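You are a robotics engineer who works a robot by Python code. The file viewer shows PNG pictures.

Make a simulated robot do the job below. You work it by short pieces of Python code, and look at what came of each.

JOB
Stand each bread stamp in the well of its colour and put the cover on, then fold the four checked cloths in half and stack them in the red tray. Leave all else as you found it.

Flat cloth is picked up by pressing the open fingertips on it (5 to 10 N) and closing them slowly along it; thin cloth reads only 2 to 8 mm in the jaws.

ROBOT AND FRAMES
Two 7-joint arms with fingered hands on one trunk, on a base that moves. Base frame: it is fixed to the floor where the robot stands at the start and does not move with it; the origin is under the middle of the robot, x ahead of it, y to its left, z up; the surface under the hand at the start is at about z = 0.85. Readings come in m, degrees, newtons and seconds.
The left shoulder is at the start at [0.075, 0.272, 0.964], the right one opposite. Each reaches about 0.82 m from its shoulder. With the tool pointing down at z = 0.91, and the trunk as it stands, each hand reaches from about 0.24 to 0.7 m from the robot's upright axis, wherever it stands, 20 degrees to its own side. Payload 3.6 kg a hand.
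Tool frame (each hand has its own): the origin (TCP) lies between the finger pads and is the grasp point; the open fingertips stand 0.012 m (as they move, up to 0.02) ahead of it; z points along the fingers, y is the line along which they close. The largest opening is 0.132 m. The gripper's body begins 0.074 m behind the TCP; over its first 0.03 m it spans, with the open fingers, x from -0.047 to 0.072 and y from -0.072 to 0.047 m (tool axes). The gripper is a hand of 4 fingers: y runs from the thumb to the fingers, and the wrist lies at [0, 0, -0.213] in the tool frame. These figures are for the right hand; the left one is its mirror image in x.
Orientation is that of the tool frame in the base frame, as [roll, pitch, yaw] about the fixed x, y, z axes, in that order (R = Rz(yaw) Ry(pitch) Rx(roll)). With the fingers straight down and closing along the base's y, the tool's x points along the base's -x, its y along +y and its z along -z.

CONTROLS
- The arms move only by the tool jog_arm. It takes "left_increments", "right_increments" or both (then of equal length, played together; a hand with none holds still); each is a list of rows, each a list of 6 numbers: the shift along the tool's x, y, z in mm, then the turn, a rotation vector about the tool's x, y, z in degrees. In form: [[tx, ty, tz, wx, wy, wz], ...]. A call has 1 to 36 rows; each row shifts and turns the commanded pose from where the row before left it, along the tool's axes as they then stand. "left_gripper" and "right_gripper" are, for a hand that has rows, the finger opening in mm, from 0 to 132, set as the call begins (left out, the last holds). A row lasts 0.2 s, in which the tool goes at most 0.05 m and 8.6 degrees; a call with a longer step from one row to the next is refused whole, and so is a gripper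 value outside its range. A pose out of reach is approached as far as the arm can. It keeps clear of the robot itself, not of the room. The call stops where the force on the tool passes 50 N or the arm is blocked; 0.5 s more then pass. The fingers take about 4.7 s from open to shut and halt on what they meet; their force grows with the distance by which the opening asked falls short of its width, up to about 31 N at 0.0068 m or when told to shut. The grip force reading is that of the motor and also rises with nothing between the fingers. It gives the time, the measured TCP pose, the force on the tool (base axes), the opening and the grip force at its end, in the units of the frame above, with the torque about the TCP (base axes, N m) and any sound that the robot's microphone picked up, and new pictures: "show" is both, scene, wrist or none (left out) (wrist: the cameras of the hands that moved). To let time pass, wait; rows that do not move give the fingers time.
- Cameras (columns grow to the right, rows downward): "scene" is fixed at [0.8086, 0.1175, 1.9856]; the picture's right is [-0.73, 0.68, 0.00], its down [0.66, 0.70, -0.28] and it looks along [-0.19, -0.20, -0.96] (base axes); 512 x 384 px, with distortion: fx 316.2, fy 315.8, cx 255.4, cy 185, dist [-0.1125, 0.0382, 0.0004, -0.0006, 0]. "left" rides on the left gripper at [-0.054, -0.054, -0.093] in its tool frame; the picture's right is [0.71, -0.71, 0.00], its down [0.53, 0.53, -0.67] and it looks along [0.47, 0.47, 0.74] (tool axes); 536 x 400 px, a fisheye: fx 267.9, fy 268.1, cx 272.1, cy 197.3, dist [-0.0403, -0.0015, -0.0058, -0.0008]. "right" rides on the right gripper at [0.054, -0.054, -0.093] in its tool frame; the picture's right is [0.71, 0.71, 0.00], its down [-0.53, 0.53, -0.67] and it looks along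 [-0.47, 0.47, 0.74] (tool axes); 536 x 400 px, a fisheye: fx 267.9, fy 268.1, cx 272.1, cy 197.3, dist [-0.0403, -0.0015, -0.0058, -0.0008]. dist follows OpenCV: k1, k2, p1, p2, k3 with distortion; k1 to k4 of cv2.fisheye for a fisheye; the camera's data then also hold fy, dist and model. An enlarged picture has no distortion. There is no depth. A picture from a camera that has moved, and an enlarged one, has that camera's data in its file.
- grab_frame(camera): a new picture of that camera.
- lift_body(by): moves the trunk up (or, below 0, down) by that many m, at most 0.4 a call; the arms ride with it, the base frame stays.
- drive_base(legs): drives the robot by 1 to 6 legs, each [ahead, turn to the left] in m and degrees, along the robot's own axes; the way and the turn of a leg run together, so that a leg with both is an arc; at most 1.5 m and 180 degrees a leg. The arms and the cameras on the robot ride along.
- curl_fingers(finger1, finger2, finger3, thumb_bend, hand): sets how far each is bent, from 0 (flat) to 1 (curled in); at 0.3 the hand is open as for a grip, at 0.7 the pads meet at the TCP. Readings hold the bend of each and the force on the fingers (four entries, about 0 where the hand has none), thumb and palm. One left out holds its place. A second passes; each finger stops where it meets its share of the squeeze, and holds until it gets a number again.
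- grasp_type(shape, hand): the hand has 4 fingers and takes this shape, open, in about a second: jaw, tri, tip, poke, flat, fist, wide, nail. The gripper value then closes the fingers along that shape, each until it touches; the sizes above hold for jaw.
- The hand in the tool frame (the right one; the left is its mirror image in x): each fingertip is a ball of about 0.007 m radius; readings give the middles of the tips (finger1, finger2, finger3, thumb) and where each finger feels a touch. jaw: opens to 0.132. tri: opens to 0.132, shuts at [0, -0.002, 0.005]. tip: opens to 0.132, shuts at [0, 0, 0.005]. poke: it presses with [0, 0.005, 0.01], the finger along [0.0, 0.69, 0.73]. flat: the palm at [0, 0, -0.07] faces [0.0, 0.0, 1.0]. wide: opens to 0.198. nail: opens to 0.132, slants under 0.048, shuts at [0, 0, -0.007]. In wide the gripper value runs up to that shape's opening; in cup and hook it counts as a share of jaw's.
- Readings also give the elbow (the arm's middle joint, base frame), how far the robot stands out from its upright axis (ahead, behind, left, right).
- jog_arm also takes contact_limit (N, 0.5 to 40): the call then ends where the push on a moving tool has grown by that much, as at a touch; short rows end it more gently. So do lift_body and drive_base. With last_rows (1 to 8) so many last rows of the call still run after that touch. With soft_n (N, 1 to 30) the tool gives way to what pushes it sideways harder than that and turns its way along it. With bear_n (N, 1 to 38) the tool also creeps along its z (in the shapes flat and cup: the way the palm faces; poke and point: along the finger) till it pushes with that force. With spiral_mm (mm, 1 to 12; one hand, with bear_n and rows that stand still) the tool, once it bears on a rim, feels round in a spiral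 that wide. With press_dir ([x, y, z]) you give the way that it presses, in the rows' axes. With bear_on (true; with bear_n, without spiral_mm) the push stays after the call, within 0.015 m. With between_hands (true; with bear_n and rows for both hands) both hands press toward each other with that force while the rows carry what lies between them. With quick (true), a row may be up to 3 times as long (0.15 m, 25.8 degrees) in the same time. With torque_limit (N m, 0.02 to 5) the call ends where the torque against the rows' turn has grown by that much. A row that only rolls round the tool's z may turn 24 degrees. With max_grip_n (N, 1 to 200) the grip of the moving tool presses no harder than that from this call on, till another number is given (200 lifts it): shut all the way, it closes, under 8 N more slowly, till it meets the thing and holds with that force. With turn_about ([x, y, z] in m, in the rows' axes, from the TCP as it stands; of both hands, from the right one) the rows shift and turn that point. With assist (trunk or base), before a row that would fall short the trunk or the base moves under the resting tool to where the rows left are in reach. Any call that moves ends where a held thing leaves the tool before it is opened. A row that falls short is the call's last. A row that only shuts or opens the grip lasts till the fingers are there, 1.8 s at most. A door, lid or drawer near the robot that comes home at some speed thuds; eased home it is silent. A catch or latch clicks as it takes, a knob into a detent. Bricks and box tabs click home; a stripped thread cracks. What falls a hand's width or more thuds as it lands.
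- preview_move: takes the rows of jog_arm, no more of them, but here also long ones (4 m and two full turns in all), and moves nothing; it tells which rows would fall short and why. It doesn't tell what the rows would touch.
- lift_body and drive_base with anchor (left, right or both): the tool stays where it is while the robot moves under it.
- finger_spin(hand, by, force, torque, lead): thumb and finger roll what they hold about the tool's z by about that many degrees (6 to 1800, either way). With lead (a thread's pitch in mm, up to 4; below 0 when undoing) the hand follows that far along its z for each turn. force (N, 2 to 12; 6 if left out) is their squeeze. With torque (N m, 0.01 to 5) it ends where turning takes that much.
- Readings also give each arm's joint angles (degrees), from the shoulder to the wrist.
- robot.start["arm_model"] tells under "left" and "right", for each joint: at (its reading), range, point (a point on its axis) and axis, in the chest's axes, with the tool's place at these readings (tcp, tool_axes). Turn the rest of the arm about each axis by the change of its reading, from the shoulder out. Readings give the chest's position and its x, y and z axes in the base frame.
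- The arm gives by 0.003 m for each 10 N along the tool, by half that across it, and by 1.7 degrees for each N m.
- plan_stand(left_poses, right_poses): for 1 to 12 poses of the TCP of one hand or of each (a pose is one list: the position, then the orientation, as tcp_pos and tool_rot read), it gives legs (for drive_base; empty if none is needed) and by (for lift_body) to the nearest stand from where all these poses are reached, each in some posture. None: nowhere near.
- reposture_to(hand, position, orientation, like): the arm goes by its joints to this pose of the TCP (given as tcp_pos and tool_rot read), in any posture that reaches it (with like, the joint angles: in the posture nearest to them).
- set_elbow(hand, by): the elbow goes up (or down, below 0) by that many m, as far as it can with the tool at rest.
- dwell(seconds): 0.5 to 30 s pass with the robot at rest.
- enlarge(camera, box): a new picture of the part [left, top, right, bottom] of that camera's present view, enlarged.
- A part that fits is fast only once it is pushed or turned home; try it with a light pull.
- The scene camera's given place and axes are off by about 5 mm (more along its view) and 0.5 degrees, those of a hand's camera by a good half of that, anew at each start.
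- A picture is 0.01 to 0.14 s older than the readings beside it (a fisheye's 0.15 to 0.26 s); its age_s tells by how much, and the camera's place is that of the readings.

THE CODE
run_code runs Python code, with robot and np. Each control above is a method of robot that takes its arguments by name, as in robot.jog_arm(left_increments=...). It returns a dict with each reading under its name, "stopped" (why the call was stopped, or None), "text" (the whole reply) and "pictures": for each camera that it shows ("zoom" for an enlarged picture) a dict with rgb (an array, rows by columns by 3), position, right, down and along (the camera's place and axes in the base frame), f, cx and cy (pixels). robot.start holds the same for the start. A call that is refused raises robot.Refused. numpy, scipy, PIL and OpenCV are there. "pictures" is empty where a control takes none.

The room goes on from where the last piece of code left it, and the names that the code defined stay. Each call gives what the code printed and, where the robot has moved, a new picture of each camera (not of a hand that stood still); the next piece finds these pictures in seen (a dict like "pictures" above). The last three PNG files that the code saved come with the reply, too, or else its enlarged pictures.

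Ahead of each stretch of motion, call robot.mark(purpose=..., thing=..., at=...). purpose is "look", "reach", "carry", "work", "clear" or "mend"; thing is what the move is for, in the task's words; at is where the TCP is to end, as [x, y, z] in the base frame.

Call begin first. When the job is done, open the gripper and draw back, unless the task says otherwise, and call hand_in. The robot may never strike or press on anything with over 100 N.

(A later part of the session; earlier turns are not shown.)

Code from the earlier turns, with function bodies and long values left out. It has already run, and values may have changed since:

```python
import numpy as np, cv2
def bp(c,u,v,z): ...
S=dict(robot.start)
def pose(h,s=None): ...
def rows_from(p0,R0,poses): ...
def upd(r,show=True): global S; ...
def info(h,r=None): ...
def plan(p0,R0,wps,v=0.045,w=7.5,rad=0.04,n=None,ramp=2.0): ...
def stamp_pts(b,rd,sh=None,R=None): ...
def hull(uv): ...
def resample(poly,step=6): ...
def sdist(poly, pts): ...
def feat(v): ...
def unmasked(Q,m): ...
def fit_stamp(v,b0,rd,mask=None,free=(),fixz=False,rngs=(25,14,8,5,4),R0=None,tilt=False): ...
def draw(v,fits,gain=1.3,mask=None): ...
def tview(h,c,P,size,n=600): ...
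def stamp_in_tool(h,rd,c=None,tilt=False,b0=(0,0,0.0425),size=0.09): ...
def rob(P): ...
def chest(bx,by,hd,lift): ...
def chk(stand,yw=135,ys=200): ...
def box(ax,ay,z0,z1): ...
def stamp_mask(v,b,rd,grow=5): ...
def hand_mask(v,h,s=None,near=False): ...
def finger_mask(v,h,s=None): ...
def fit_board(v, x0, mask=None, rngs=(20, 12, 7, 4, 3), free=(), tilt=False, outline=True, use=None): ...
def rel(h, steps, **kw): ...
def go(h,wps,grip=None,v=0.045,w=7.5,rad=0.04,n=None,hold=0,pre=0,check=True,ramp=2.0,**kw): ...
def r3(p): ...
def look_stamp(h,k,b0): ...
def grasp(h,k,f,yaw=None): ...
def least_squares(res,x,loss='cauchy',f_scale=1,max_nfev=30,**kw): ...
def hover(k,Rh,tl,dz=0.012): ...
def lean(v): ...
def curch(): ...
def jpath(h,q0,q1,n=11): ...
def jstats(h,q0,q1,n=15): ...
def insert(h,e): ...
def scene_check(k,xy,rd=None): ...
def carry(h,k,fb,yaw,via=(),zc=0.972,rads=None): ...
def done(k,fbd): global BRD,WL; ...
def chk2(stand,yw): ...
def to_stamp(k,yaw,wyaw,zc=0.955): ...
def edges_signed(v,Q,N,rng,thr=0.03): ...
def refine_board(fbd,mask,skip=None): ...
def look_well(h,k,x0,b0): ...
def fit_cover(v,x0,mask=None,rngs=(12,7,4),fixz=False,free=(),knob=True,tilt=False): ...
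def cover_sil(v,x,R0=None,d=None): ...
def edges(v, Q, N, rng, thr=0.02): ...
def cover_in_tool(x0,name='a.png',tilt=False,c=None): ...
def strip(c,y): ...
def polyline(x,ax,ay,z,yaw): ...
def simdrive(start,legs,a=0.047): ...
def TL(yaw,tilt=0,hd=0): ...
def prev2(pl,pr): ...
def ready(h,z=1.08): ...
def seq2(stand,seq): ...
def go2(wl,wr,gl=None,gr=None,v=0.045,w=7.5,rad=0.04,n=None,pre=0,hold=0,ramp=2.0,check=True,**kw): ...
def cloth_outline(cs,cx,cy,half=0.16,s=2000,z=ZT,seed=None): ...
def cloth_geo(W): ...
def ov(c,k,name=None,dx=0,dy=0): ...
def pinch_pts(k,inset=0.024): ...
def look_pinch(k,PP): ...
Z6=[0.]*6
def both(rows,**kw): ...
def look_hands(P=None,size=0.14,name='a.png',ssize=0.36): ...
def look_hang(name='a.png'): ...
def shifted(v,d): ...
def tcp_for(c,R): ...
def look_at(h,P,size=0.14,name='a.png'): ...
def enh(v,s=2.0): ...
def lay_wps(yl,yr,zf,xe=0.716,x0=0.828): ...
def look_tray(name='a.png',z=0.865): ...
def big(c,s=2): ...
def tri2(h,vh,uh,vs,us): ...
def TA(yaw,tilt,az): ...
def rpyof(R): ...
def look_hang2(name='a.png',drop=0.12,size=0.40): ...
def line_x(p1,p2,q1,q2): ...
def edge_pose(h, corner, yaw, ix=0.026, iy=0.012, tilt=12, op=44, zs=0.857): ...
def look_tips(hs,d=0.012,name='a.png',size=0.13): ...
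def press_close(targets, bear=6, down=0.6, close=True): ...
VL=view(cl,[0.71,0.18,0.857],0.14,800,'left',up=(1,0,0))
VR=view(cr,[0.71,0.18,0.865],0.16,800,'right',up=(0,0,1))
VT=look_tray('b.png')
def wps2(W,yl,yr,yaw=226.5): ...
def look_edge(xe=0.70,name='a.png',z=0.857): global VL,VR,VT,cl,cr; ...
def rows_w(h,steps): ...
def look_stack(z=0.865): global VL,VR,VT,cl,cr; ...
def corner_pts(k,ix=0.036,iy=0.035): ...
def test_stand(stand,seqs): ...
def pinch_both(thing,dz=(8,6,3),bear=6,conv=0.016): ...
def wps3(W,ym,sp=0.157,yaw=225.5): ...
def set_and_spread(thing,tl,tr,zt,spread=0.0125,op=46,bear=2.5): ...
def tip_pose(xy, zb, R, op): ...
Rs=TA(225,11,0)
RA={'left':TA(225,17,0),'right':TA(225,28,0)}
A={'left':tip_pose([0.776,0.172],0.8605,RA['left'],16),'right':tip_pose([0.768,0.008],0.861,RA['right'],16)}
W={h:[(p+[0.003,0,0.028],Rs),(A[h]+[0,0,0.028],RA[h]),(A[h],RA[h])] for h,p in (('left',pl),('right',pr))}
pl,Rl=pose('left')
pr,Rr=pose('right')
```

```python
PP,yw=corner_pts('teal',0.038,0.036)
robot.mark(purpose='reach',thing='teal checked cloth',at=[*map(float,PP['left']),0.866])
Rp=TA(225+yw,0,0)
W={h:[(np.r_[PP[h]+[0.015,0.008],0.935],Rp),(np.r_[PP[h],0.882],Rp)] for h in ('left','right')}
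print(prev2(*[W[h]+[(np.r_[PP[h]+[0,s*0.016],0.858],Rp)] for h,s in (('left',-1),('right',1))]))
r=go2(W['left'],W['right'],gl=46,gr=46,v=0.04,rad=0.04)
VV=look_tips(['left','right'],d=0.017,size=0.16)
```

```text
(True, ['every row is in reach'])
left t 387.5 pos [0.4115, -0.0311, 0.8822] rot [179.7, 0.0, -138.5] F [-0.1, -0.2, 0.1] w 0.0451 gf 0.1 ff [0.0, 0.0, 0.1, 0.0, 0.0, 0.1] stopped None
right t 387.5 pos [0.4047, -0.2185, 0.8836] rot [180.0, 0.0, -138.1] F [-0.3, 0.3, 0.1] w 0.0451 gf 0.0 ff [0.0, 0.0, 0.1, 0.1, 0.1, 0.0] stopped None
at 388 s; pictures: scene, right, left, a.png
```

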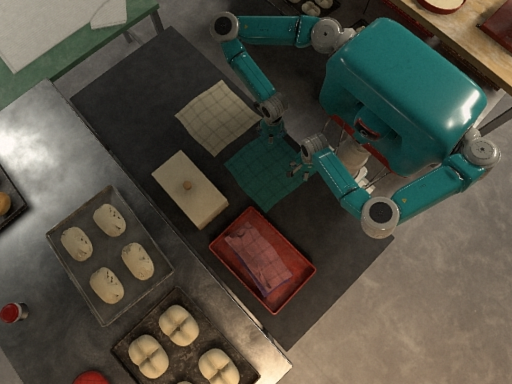

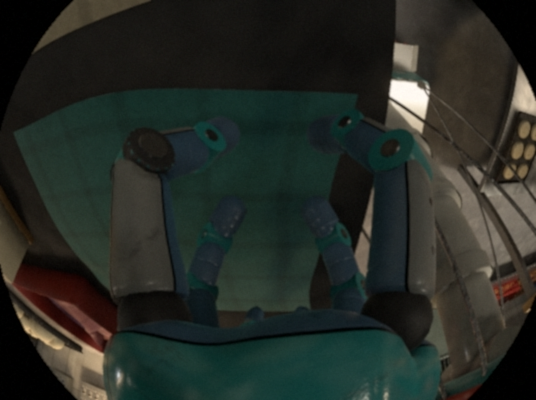

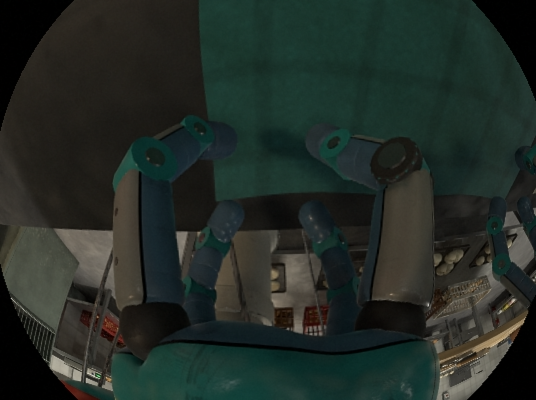

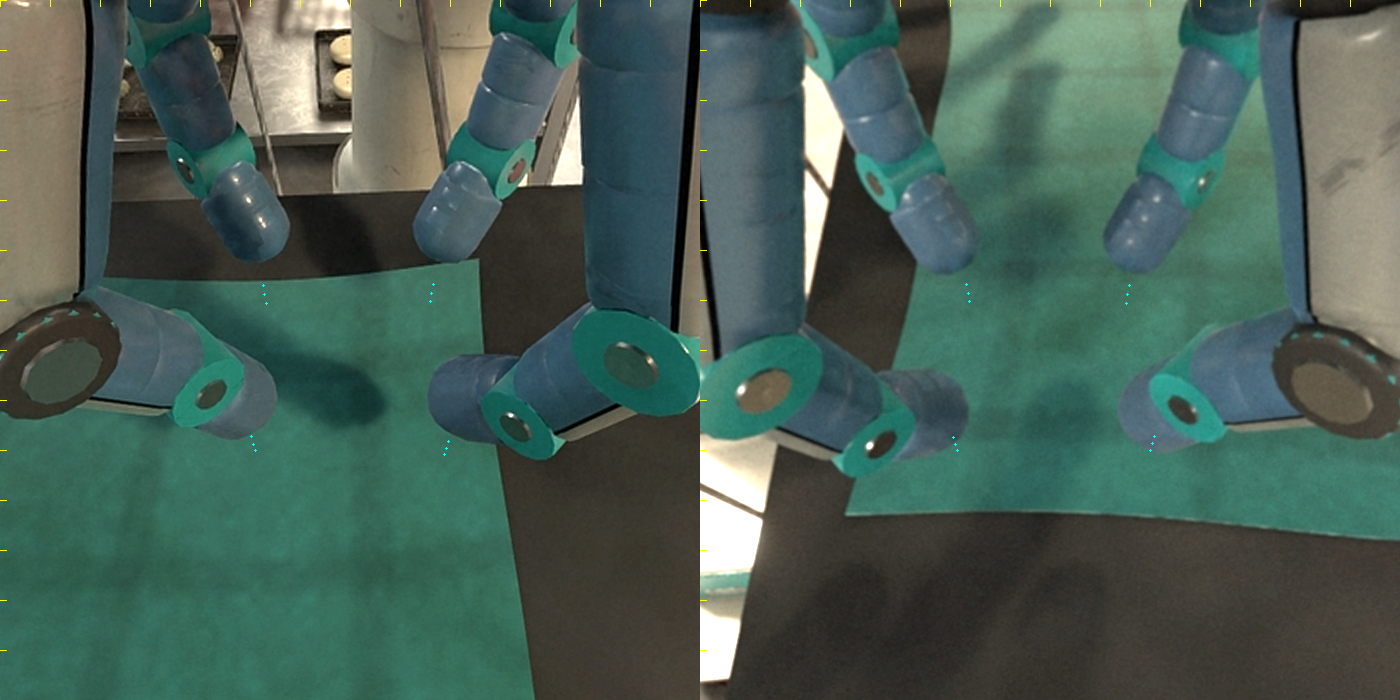

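```python
def pinch_both(thing,sh={},dz=(8,6,3),bear=6,conv=0.016):
    pl,_=pose('left'); pr,_=pose('right'); e=(pr-pl); e[2]=0; e/=np.linalg.norm(e)
    robot.mark(purpose='reach',thing=thing,at=[float(pl[0]),float(pl[1]),0.863])
    a={}
    for h in ('left','right'):
        s=np.array(sh.get(h,[0,0]))
        a[h+'_increments']=rows_w(h,[[*s*0.6,-dz[0]/1000],[*s*0.4,-dz[1]/1000],[0,0,-dz[2]/1000]])+[Z6]*3
    r=upd(robot.jog_arm(**a,bear_n=bear)); info('left'); info('right')
    if min(S['left_ft_force'][2],S['right_ft_force'][2])<3: print('no contact',r['text'][-300:]); return False
    a={h+'_increments':rows_w(h,[s*e*conv/5]*5)+[[0,0,0.15,0,0,0]]*4+[Z6]*3 for h,s in (('left',1),('right',-1))}
    r=upd(robot.jog_arm(**a,bear_n=bear,left_gripper=0,right_gripper=0,max_grip_n=25)); info('left'); info('right')
    print(S['left_fingertips'],S['right_fingertips']); return True
pinch_both('teal checked cloth',{'left':[0.004,0],'right':[-0.001,0]},conv=0.015)
VV=look_tips(['left','right'],d=0,size=0.16)
```

```text
left t 389.2 pos [0.4154, -0.0313, 0.8622] rot [179.7, 0.2, -138.5] F [-0.2, 0.9, 6.9] w 0.0462 gf 0.1 ff [0.1, 0.0, 0.1, 0.0, 0.0, 0.1] stopped None
right t 389.2 pos [0.403, -0.2184, 0.8617] rot [180.0, -0.1, -138.1] F [-1.2, -1.1, 7.1] w 0.0462 gf 0.1 ff [0.0, 0.0, 0.1, 0.0, 0.1, 0.0] stopped None
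left t 392.0 pos [0.4147, -0.0467, 0.8634] rot [179.8, 0.0, -138.6] F [0.3, -0.9, 3.7] w 0.0 gf 24.9 ff [0.0, 0.0, 0.1, 0.0, 0.0, 0.1] stopped None
right t 392.0 pos [0.4045, -0.2034, 0.8633] rot [-179.9, 0.1, -138.1] F [0.6, -0.4, 5.4] w 0.0 gf 24.8 ff [0.1, 0.0, 0.1, 0.0, 0.0, 0.0] stopped None
[[-0.0075, 0.0001, 0.0064], [0.0, 0.008, 0.0049], [0.0086, 0.0, 0.006], [-0.0002, -0.0058, 0.0062]] [[0.0095, -0.0004, 0.0061], [0.0003, 0.0091, 0.0052], [-0.0108, 0.0, 0.0059], [0.0003, -0.006, 0.0054]]
at 393 s; pictures: scene, right, left, a.png
```

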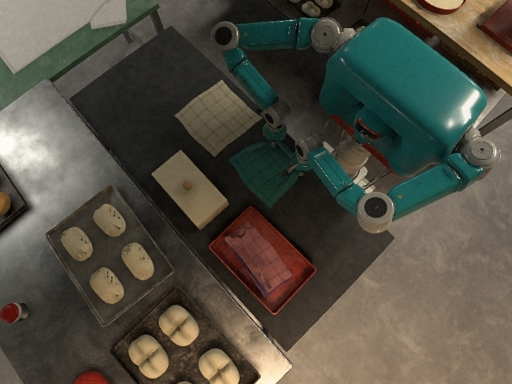

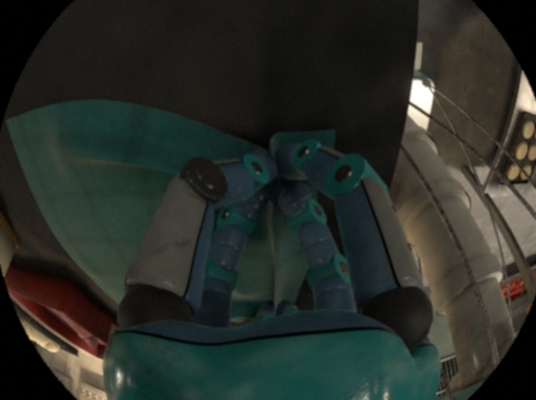

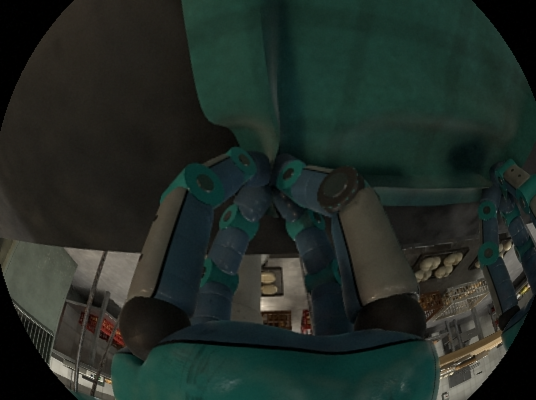

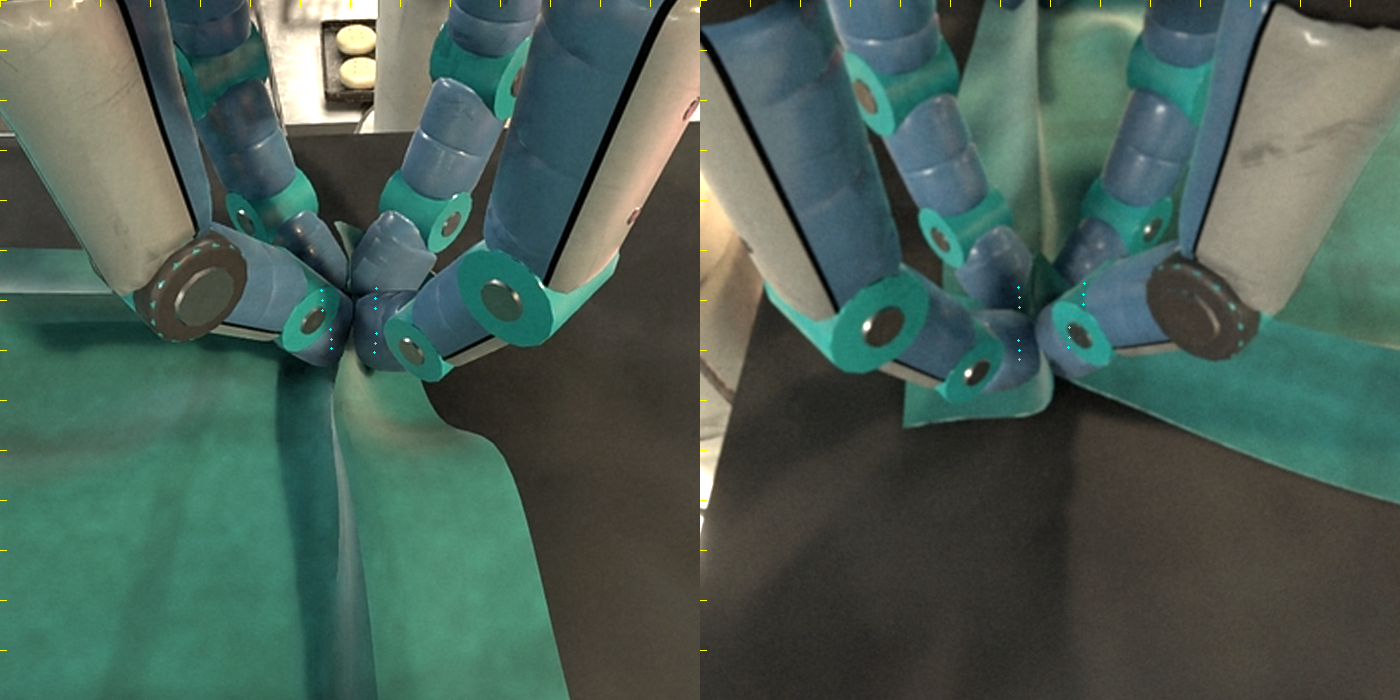

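```python
pl,Rl=pose('left'); pr,Rr=pose('right')
robot.mark(purpose='carry',thing='teal checked cloth',at=[0.591,0.167,1.09])
r=go2([(pl+[0,0,0.03],Rl),(pl+[0.017,0.004,0.075],Rl)],[(pr+[0,0,0.03],Rr),(pr+[0.021,0.004,0.075],Rr)],v=0.018,rad=0.02)
def holding(): return min(S['left_grip_force'],S['right_grip_force'])>15 and not S.get('stopped')
if holding() and abs(S['left_ft_force'][1])<2.5:
    wl,wr=wps3([(0.48,-0.085,1.04,0,0),(0.545,0.02,1.108,2,3),(0.592,None,1.092,3,5)],0.088,sp=0.158)
    r=go2(wl,wr,v=0.03,rad=0.04)
VH=look_hang2()
```

```text
left t 395.1 pos [0.432, -0.0421, 0.9371] rot [179.7, 0.0, -138.5] F [0.1, -0.2, -0.1] w 0.0 gf 24.8 ff [0.0, 0.1, 0.0, 0.1, 0.1, 0.0] stopped None
right t 395.1 pos [0.4244, -0.199, 0.9359] rot [179.9, 0.0, -138.2] F [-0.2, 0.2, -0.3] w 0.0 gf 25.4 ff [0.0, 0.0, 0.0, 0.0, 0.0, 0.0] stopped None
left t 398.3 pos [0.5912, 0.1676, 1.0911] rot [-177.7, 1.7, -134.4] F [0.1, -0.3, 0.1] w 0.0 gf 25.1 ff [0.0, 0.0, 0.0, 0.0, 0.0, 0.0] stopped None
right t 398.3 pos [0.5933, 0.0094, 1.0908] rot [-178.0, 4.2, -134.5] F [-0.3, 0.0, -0.1] w 0.0 gf 25.3 ff [0.1, 0.1, 0.0, 0.0, 0.0, 0.1] stopped None
at 399 s; pictures: scene, right, left, a.png
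```

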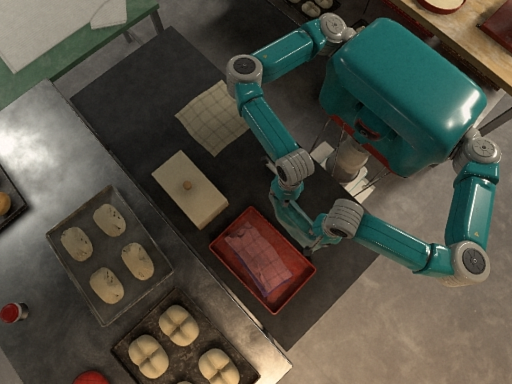

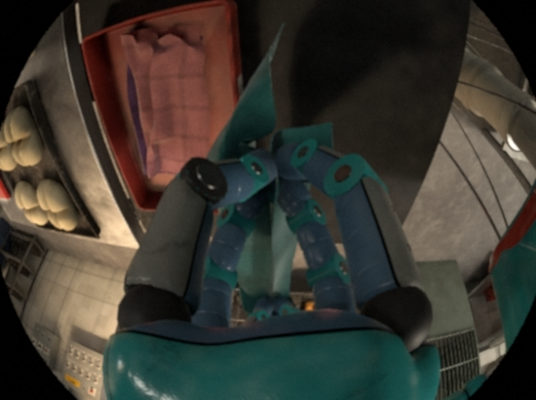

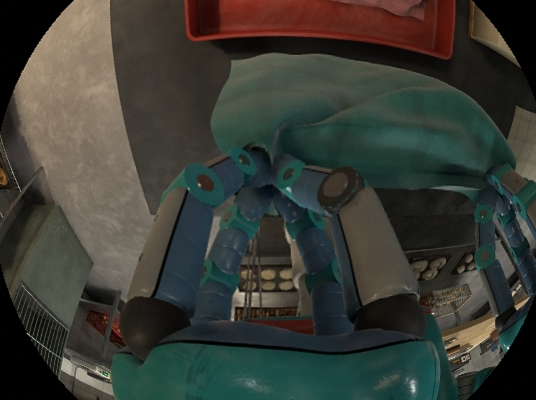

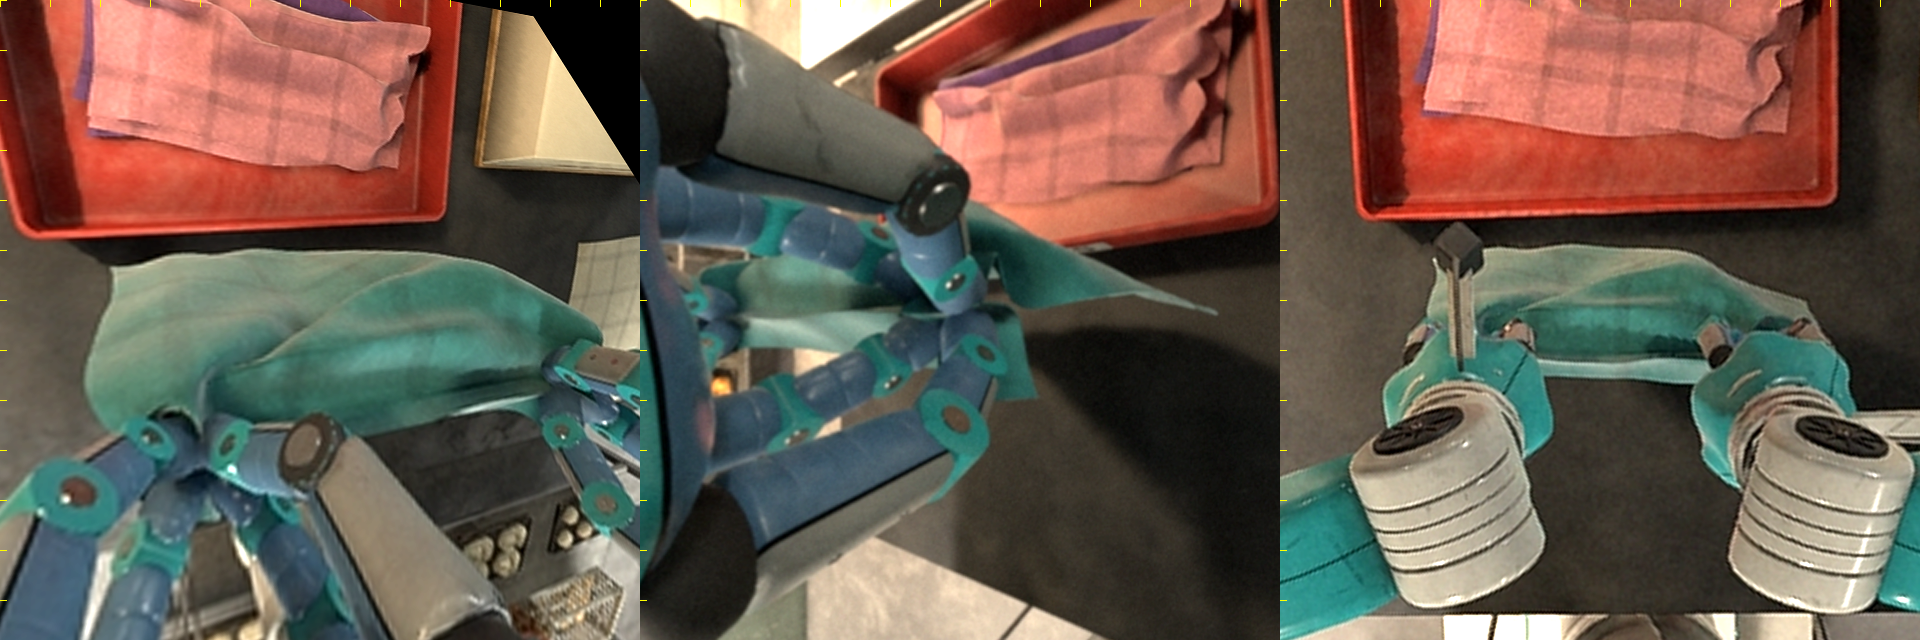

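```python
def skew(wl,wr,d): return [([p[0]+d,p[1],p[2]],R) for p,R in wl],[([p[0]-d,p[1],p[2]],R) for p,R in wr]
wl,wr=skew(*wps3([(0.68,None,1.02,10,14),(0.75,None,0.977,16,21),(0.803,None,0.96,22,27)],0.088,sp=0.163,yaw=223.5),0.004)
robot.mark(purpose='work',thing='teal checked cloth',at=[float(x) for x in wl[-1][0]])
r=go2(wl,wr,v=0.02,rad=0.03,hold=2)
look_edge(0.70,z=0.864)
```

```text
left t 403.7 pos [0.8065, 0.1693, 0.9606] rot [-161.8, 13.0, -134.2] F [0.1, -0.2, 0.0] w 0.0 gf 24.8 ff [0.0, 0.1, 0.0, 0.1, 0.0, 0.0] stopped None
right t 403.7 pos [0.8002, 0.0072, 0.9616] rot [-168.2, 24.9, -133.5] F [-0.4, 0.2, -0.3] w 0.0 gf 24.7 ff [0.0, 0.1, 0.1, 0.0, 0.0, 0.0] stopped None
at 404 s; pictures: scene, right, left, a.png, b.png
```

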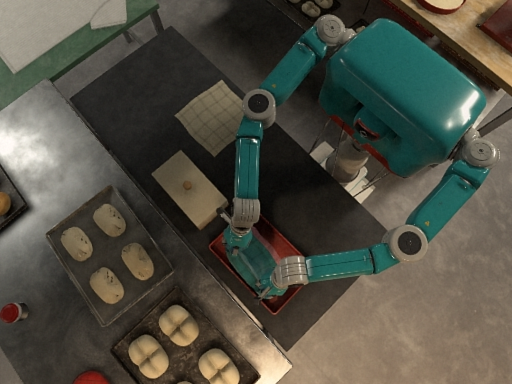

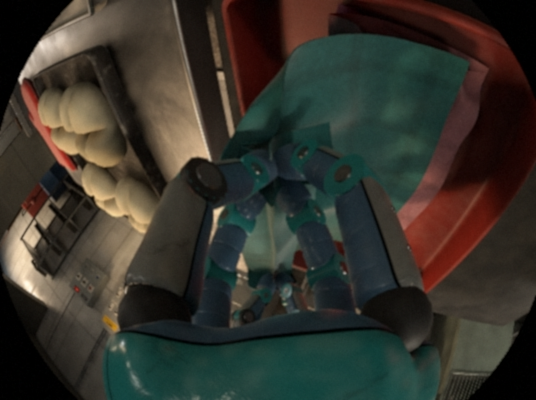

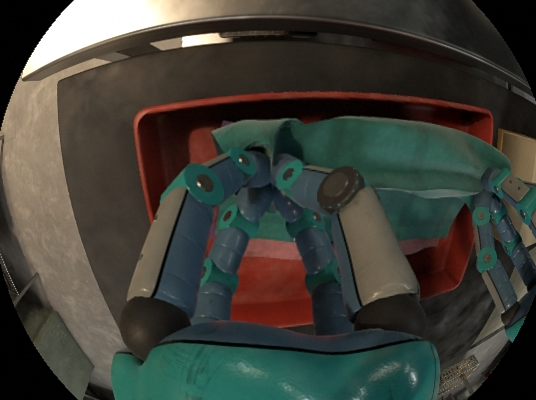

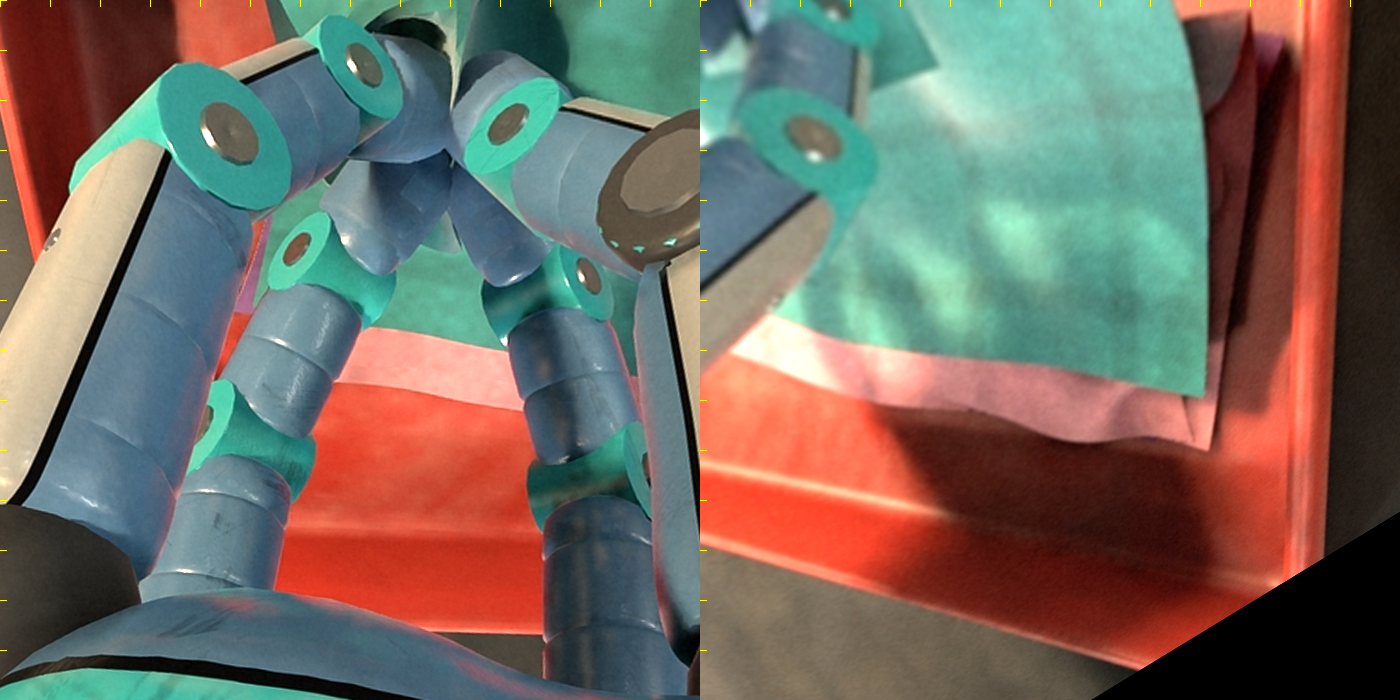

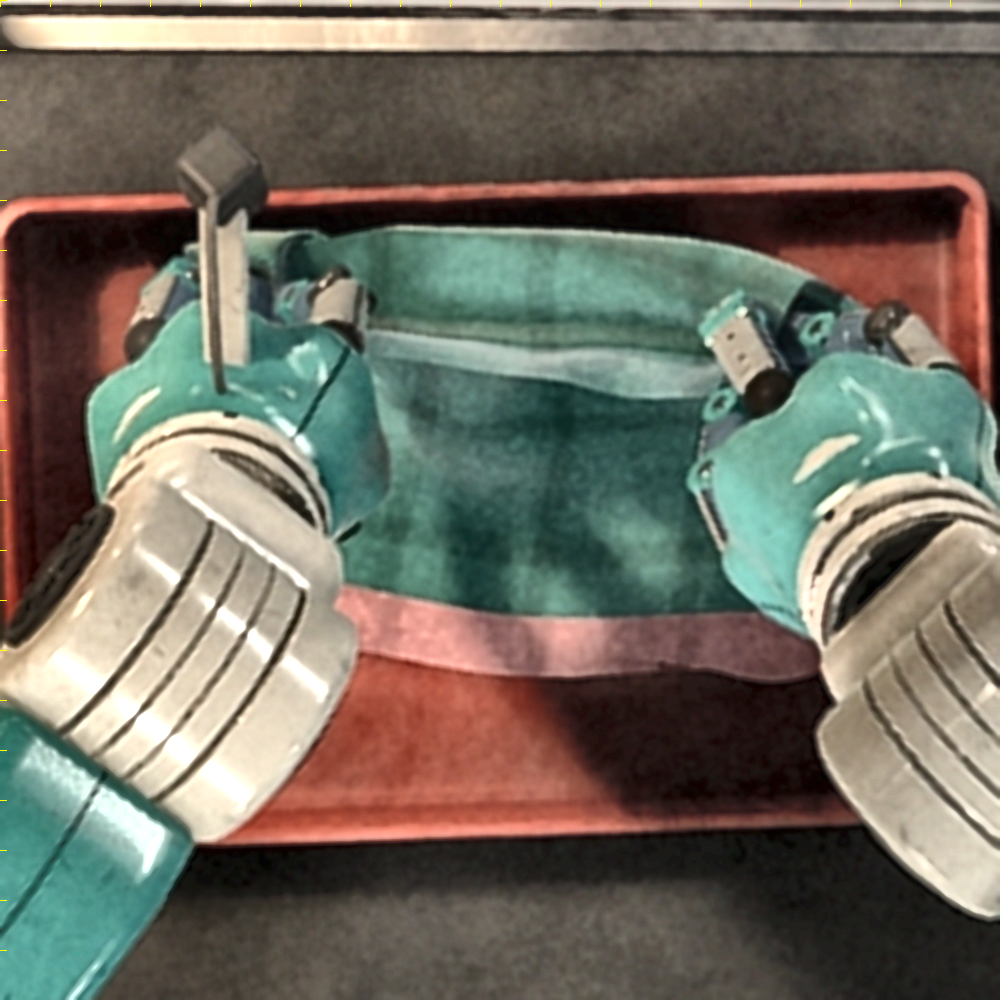

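```python
print('BR',bp(VR,1204-700,396,0.864),'edge',[np.round(bp(VT,u,v,0.864),4) for u,v in ((345,587),(540,617),(750,613))],'left',bp(VL,380,328,0.864),bp(VL,275,210,0.864))
robot.mark(purpose='work',thing='teal checked cloth',at=[0.762,0.169,0.9])
r=upd(robot.lift_body(by=-0.14,anchor='both')); info('left'); info('right'); print(S['chest position'])
wl,wr=skew(*wps3([(0.792,None,0.932,14,20),(0.757,None,0.902,3,9)],0.088,sp=0.164,yaw=222.5),0.006)
if holding(): r=go2(wl,wr,v=0.012,rad=0.015,hold=1)
look_edge(0.72,z=0.866)
```

```text
BR [ 0.71200846 -0.04470818  0.864     ] edge [array([0.7261, 0.141 , 0.864 ]), array([0.716 , 0.0766, 0.864 ]), array([0.7172, 0.0069, 0.864 ])] left [0.7273475  0.18141406 0.864     ] [0.76156135 0.20962359 0.864     ]
left t 406.7 pos [0.8064, 0.1689, 0.9617] rot [-161.7, 13.0, -134.1] F [0.1, -0.4, 0.0] w 0.0 gf 25.1 ff [0.0, 0.1, 0.1, 0.0, 0.1, 0.1] stopped None
right t 406.7 pos [0.8009, 0.0072, 0.9622] rot [-168.4, 24.8, -133.7] F [-0.1, 0.1, -0.3] w 0.0 gf 25.0 ff [0.0, 0.0, 0.0, 0.0, 0.1, 0.0] stopped None
[0.1415, 0.0385, 1.0679]
left t 409.0 pos [0.7615, 0.1699, 0.9015] rot [-177.8, 1.4, -137.6] F [0.2, -0.6, 0.3] w 0.0 gf 24.6 ff [0.1, 0.1, 0.0, 0.1, 0.0, 0.0] stopped None
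right t 409.0 pos [0.7513, 0.0066, 0.901] rot [-176.6, 8.3, -137.1] F [-0.3, 0.2, -0.2] w 0.0 gf 24.6 ff [0.0, 0.0, 0.0, 0.0, 0.0, 0.1] stopped None
at 409 s; pictures: scene, right, left, a.png, b.png
```

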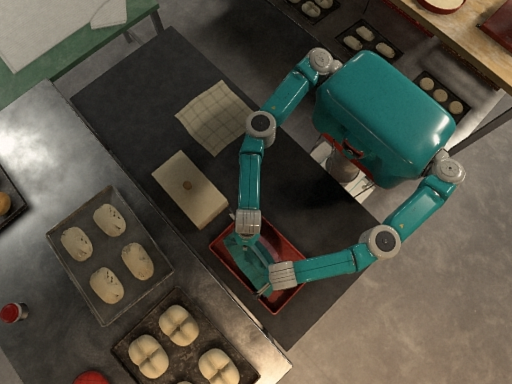

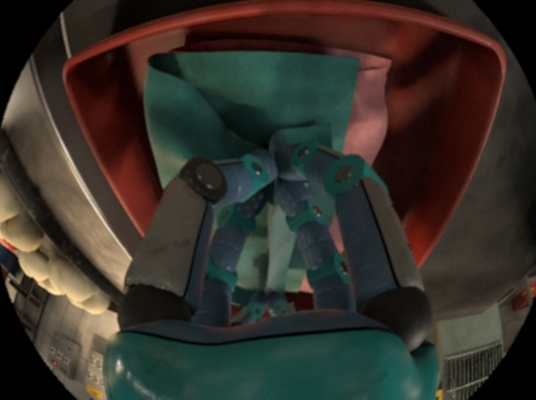

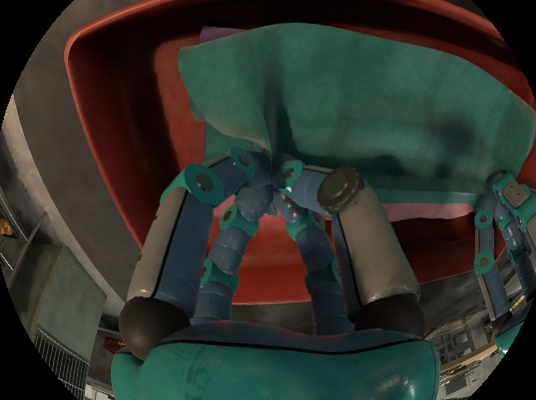

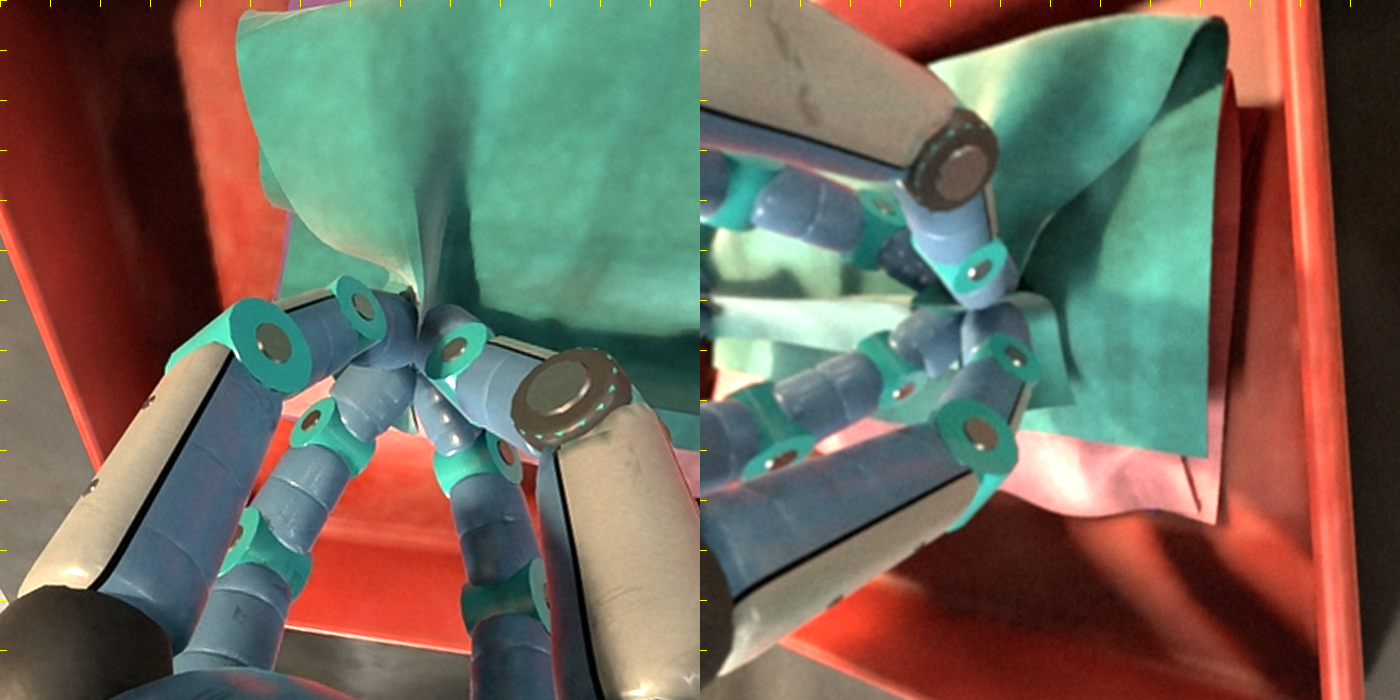

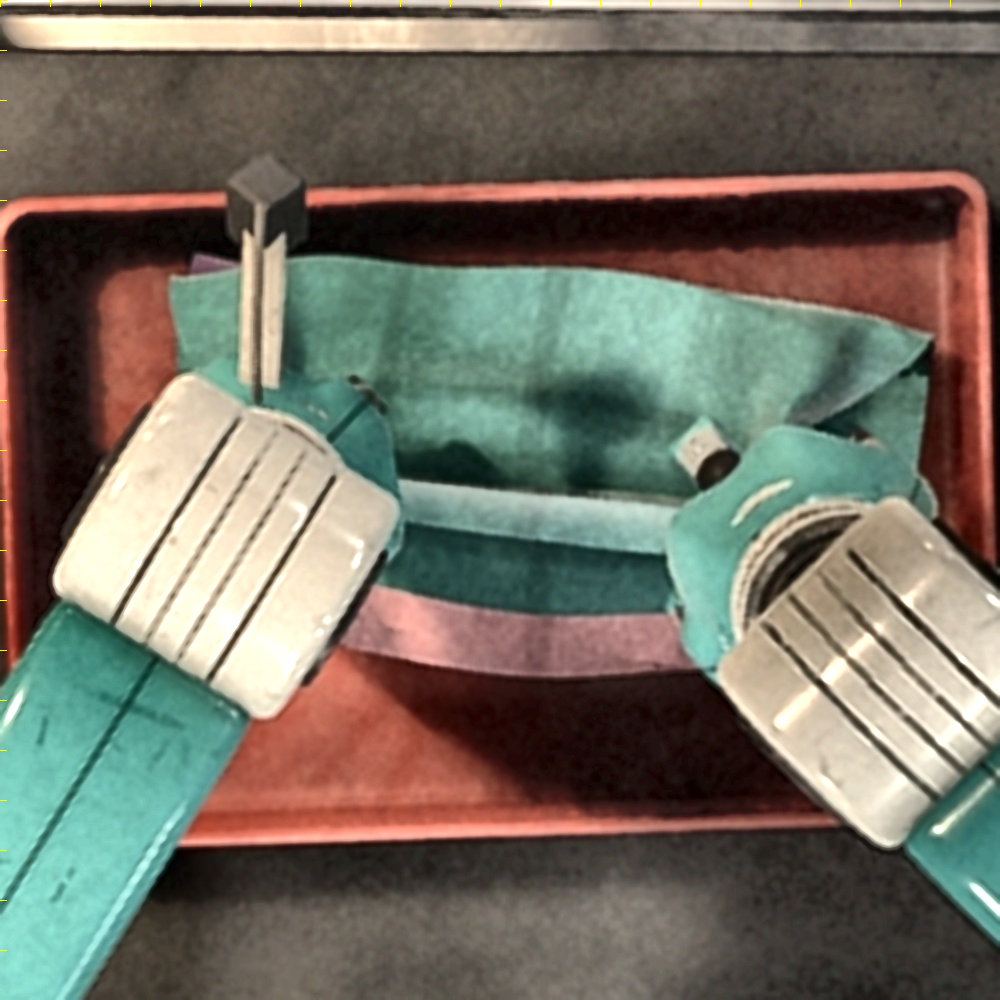

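```python
set_and_spread('teal checked cloth',[0.765,0.1655],[0.750,0.002],0.874,spread=0.012,op=44,bear=2.2)
look_edge(0.72,z=0.866)
```

```text
left t 411.0 pos [0.7649, 0.1652, 0.8731] rot [-177.7, 1.5, -137.6] F [0.0, -2.0, 2.5] w 0.0 gf 25.5 ff [0.0, 0.1, 0.1, 0.1, 0.0, 0.0] stopped None
right t 411.0 pos [0.7507, 0.0017, 0.8724] rot [-176.6, 8.4, -137.1] F [0.2, 1.6, 2.7] w 0.0 gf 25.3 ff [0.0, 0.0, 0.0, 0.0, 0.0, 0.1] stopped None
left t 413.9 pos [0.7653, 0.1777, 0.8708] rot [-177.7, 1.4, -137.6] F [0.4, -1.8, 2.8] w 0.0289 gf 0.9 ff [0.0, 0.0, 0.0, 0.0, 0.0, 0.0] stopped None
right t 413.9 pos [0.7514, -0.0099, 0.8702] rot [-176.6, 8.4, -137.1] F [0.2, 1.5, 3.8] w 0.0259 gf 0.4 ff [0.1, 0.0, 0.0, 0.0, 0.0, 0.1] stopped None
at 414 s; pictures: scene, right, left, a.png, b.png
```

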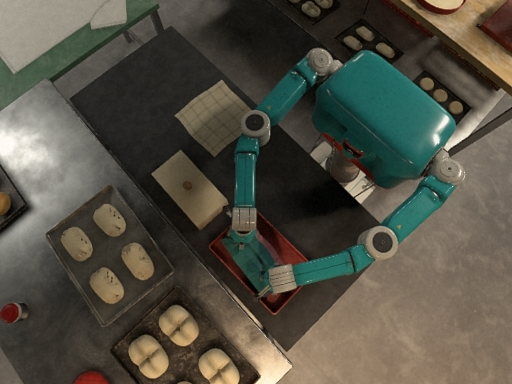

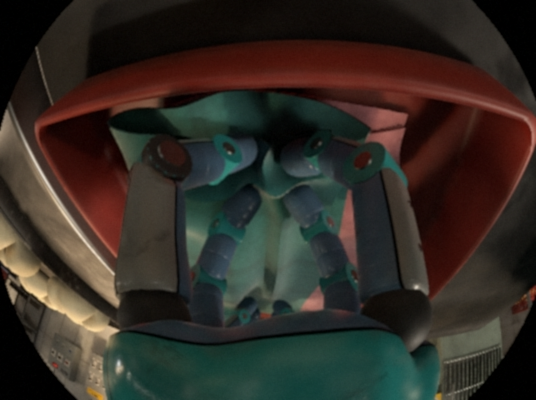

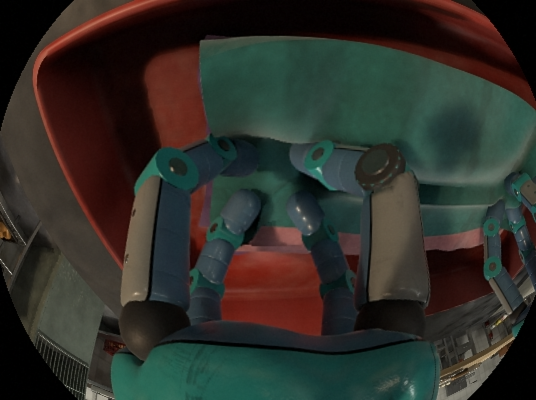

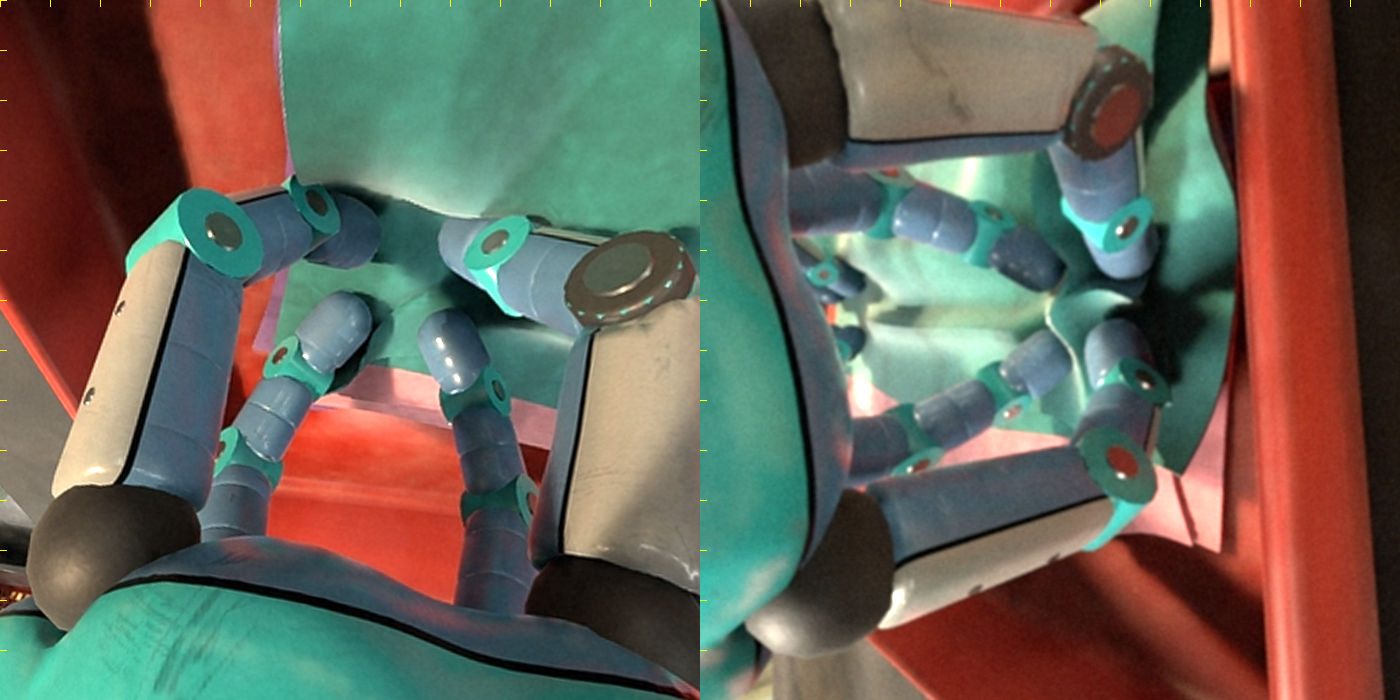

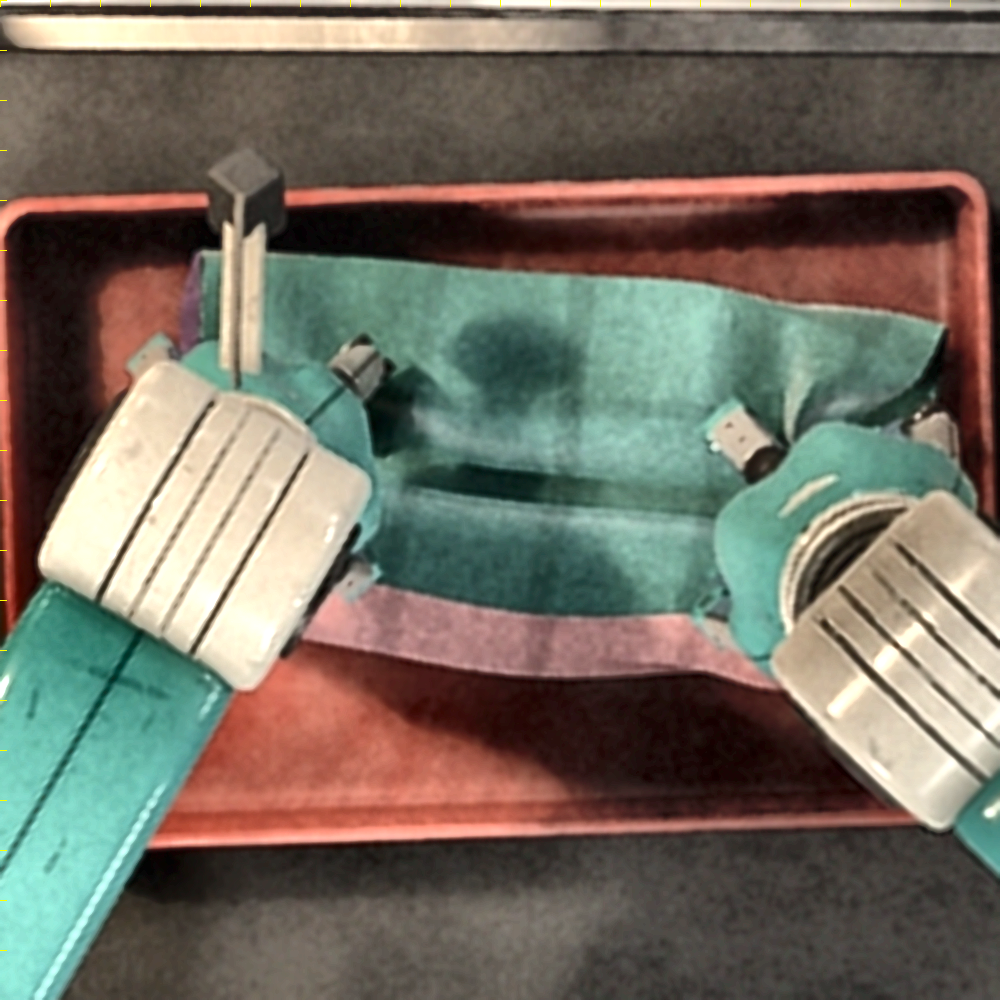

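```python
robot.mark(purpose='work',thing='teal checked cloth',at=[0.743,0.187,0.871])
a={}
for h,e,Re in (('left',[-0.023,0.010,0],TA(224,0,0)),('right',[-0.017,0.007,0],TA(224,3,20))):
    p,R=pose(h); a[h+'_increments']=rows_from(p,R,plan(p,R,[(p+e,Re)],n=8,ramp=1))
r=upd(robot.jog_arm(**a,bear_n=1.8,left_gripper=48,right_gripper=48)); info('left'); info('right')
look_edge(0.71,z=0.866)
```

```text
left t 416.2 pos [0.7425, 0.1887, 0.8702] rot [179.8, 0.4, -136.2] F [0.3, 0.1, 0.6] w 0.0321 gf 2.2 ff [0.0, 0.1, 0.0, 0.1, 0.1, 0.1] stopped None
right t 416.2 pos [0.7343, -0.0042, 0.8707] rot [-178.5, 2.5, -136.3] F [-0.2, 0.1, 0.2] w 0.0351 gf 2.2 ff [0.0, 0.0, 0.1, 0.1, 0.1, 0.0] stopped None
at 417 s; pictures: scene, right, left, a.png, b.png
```

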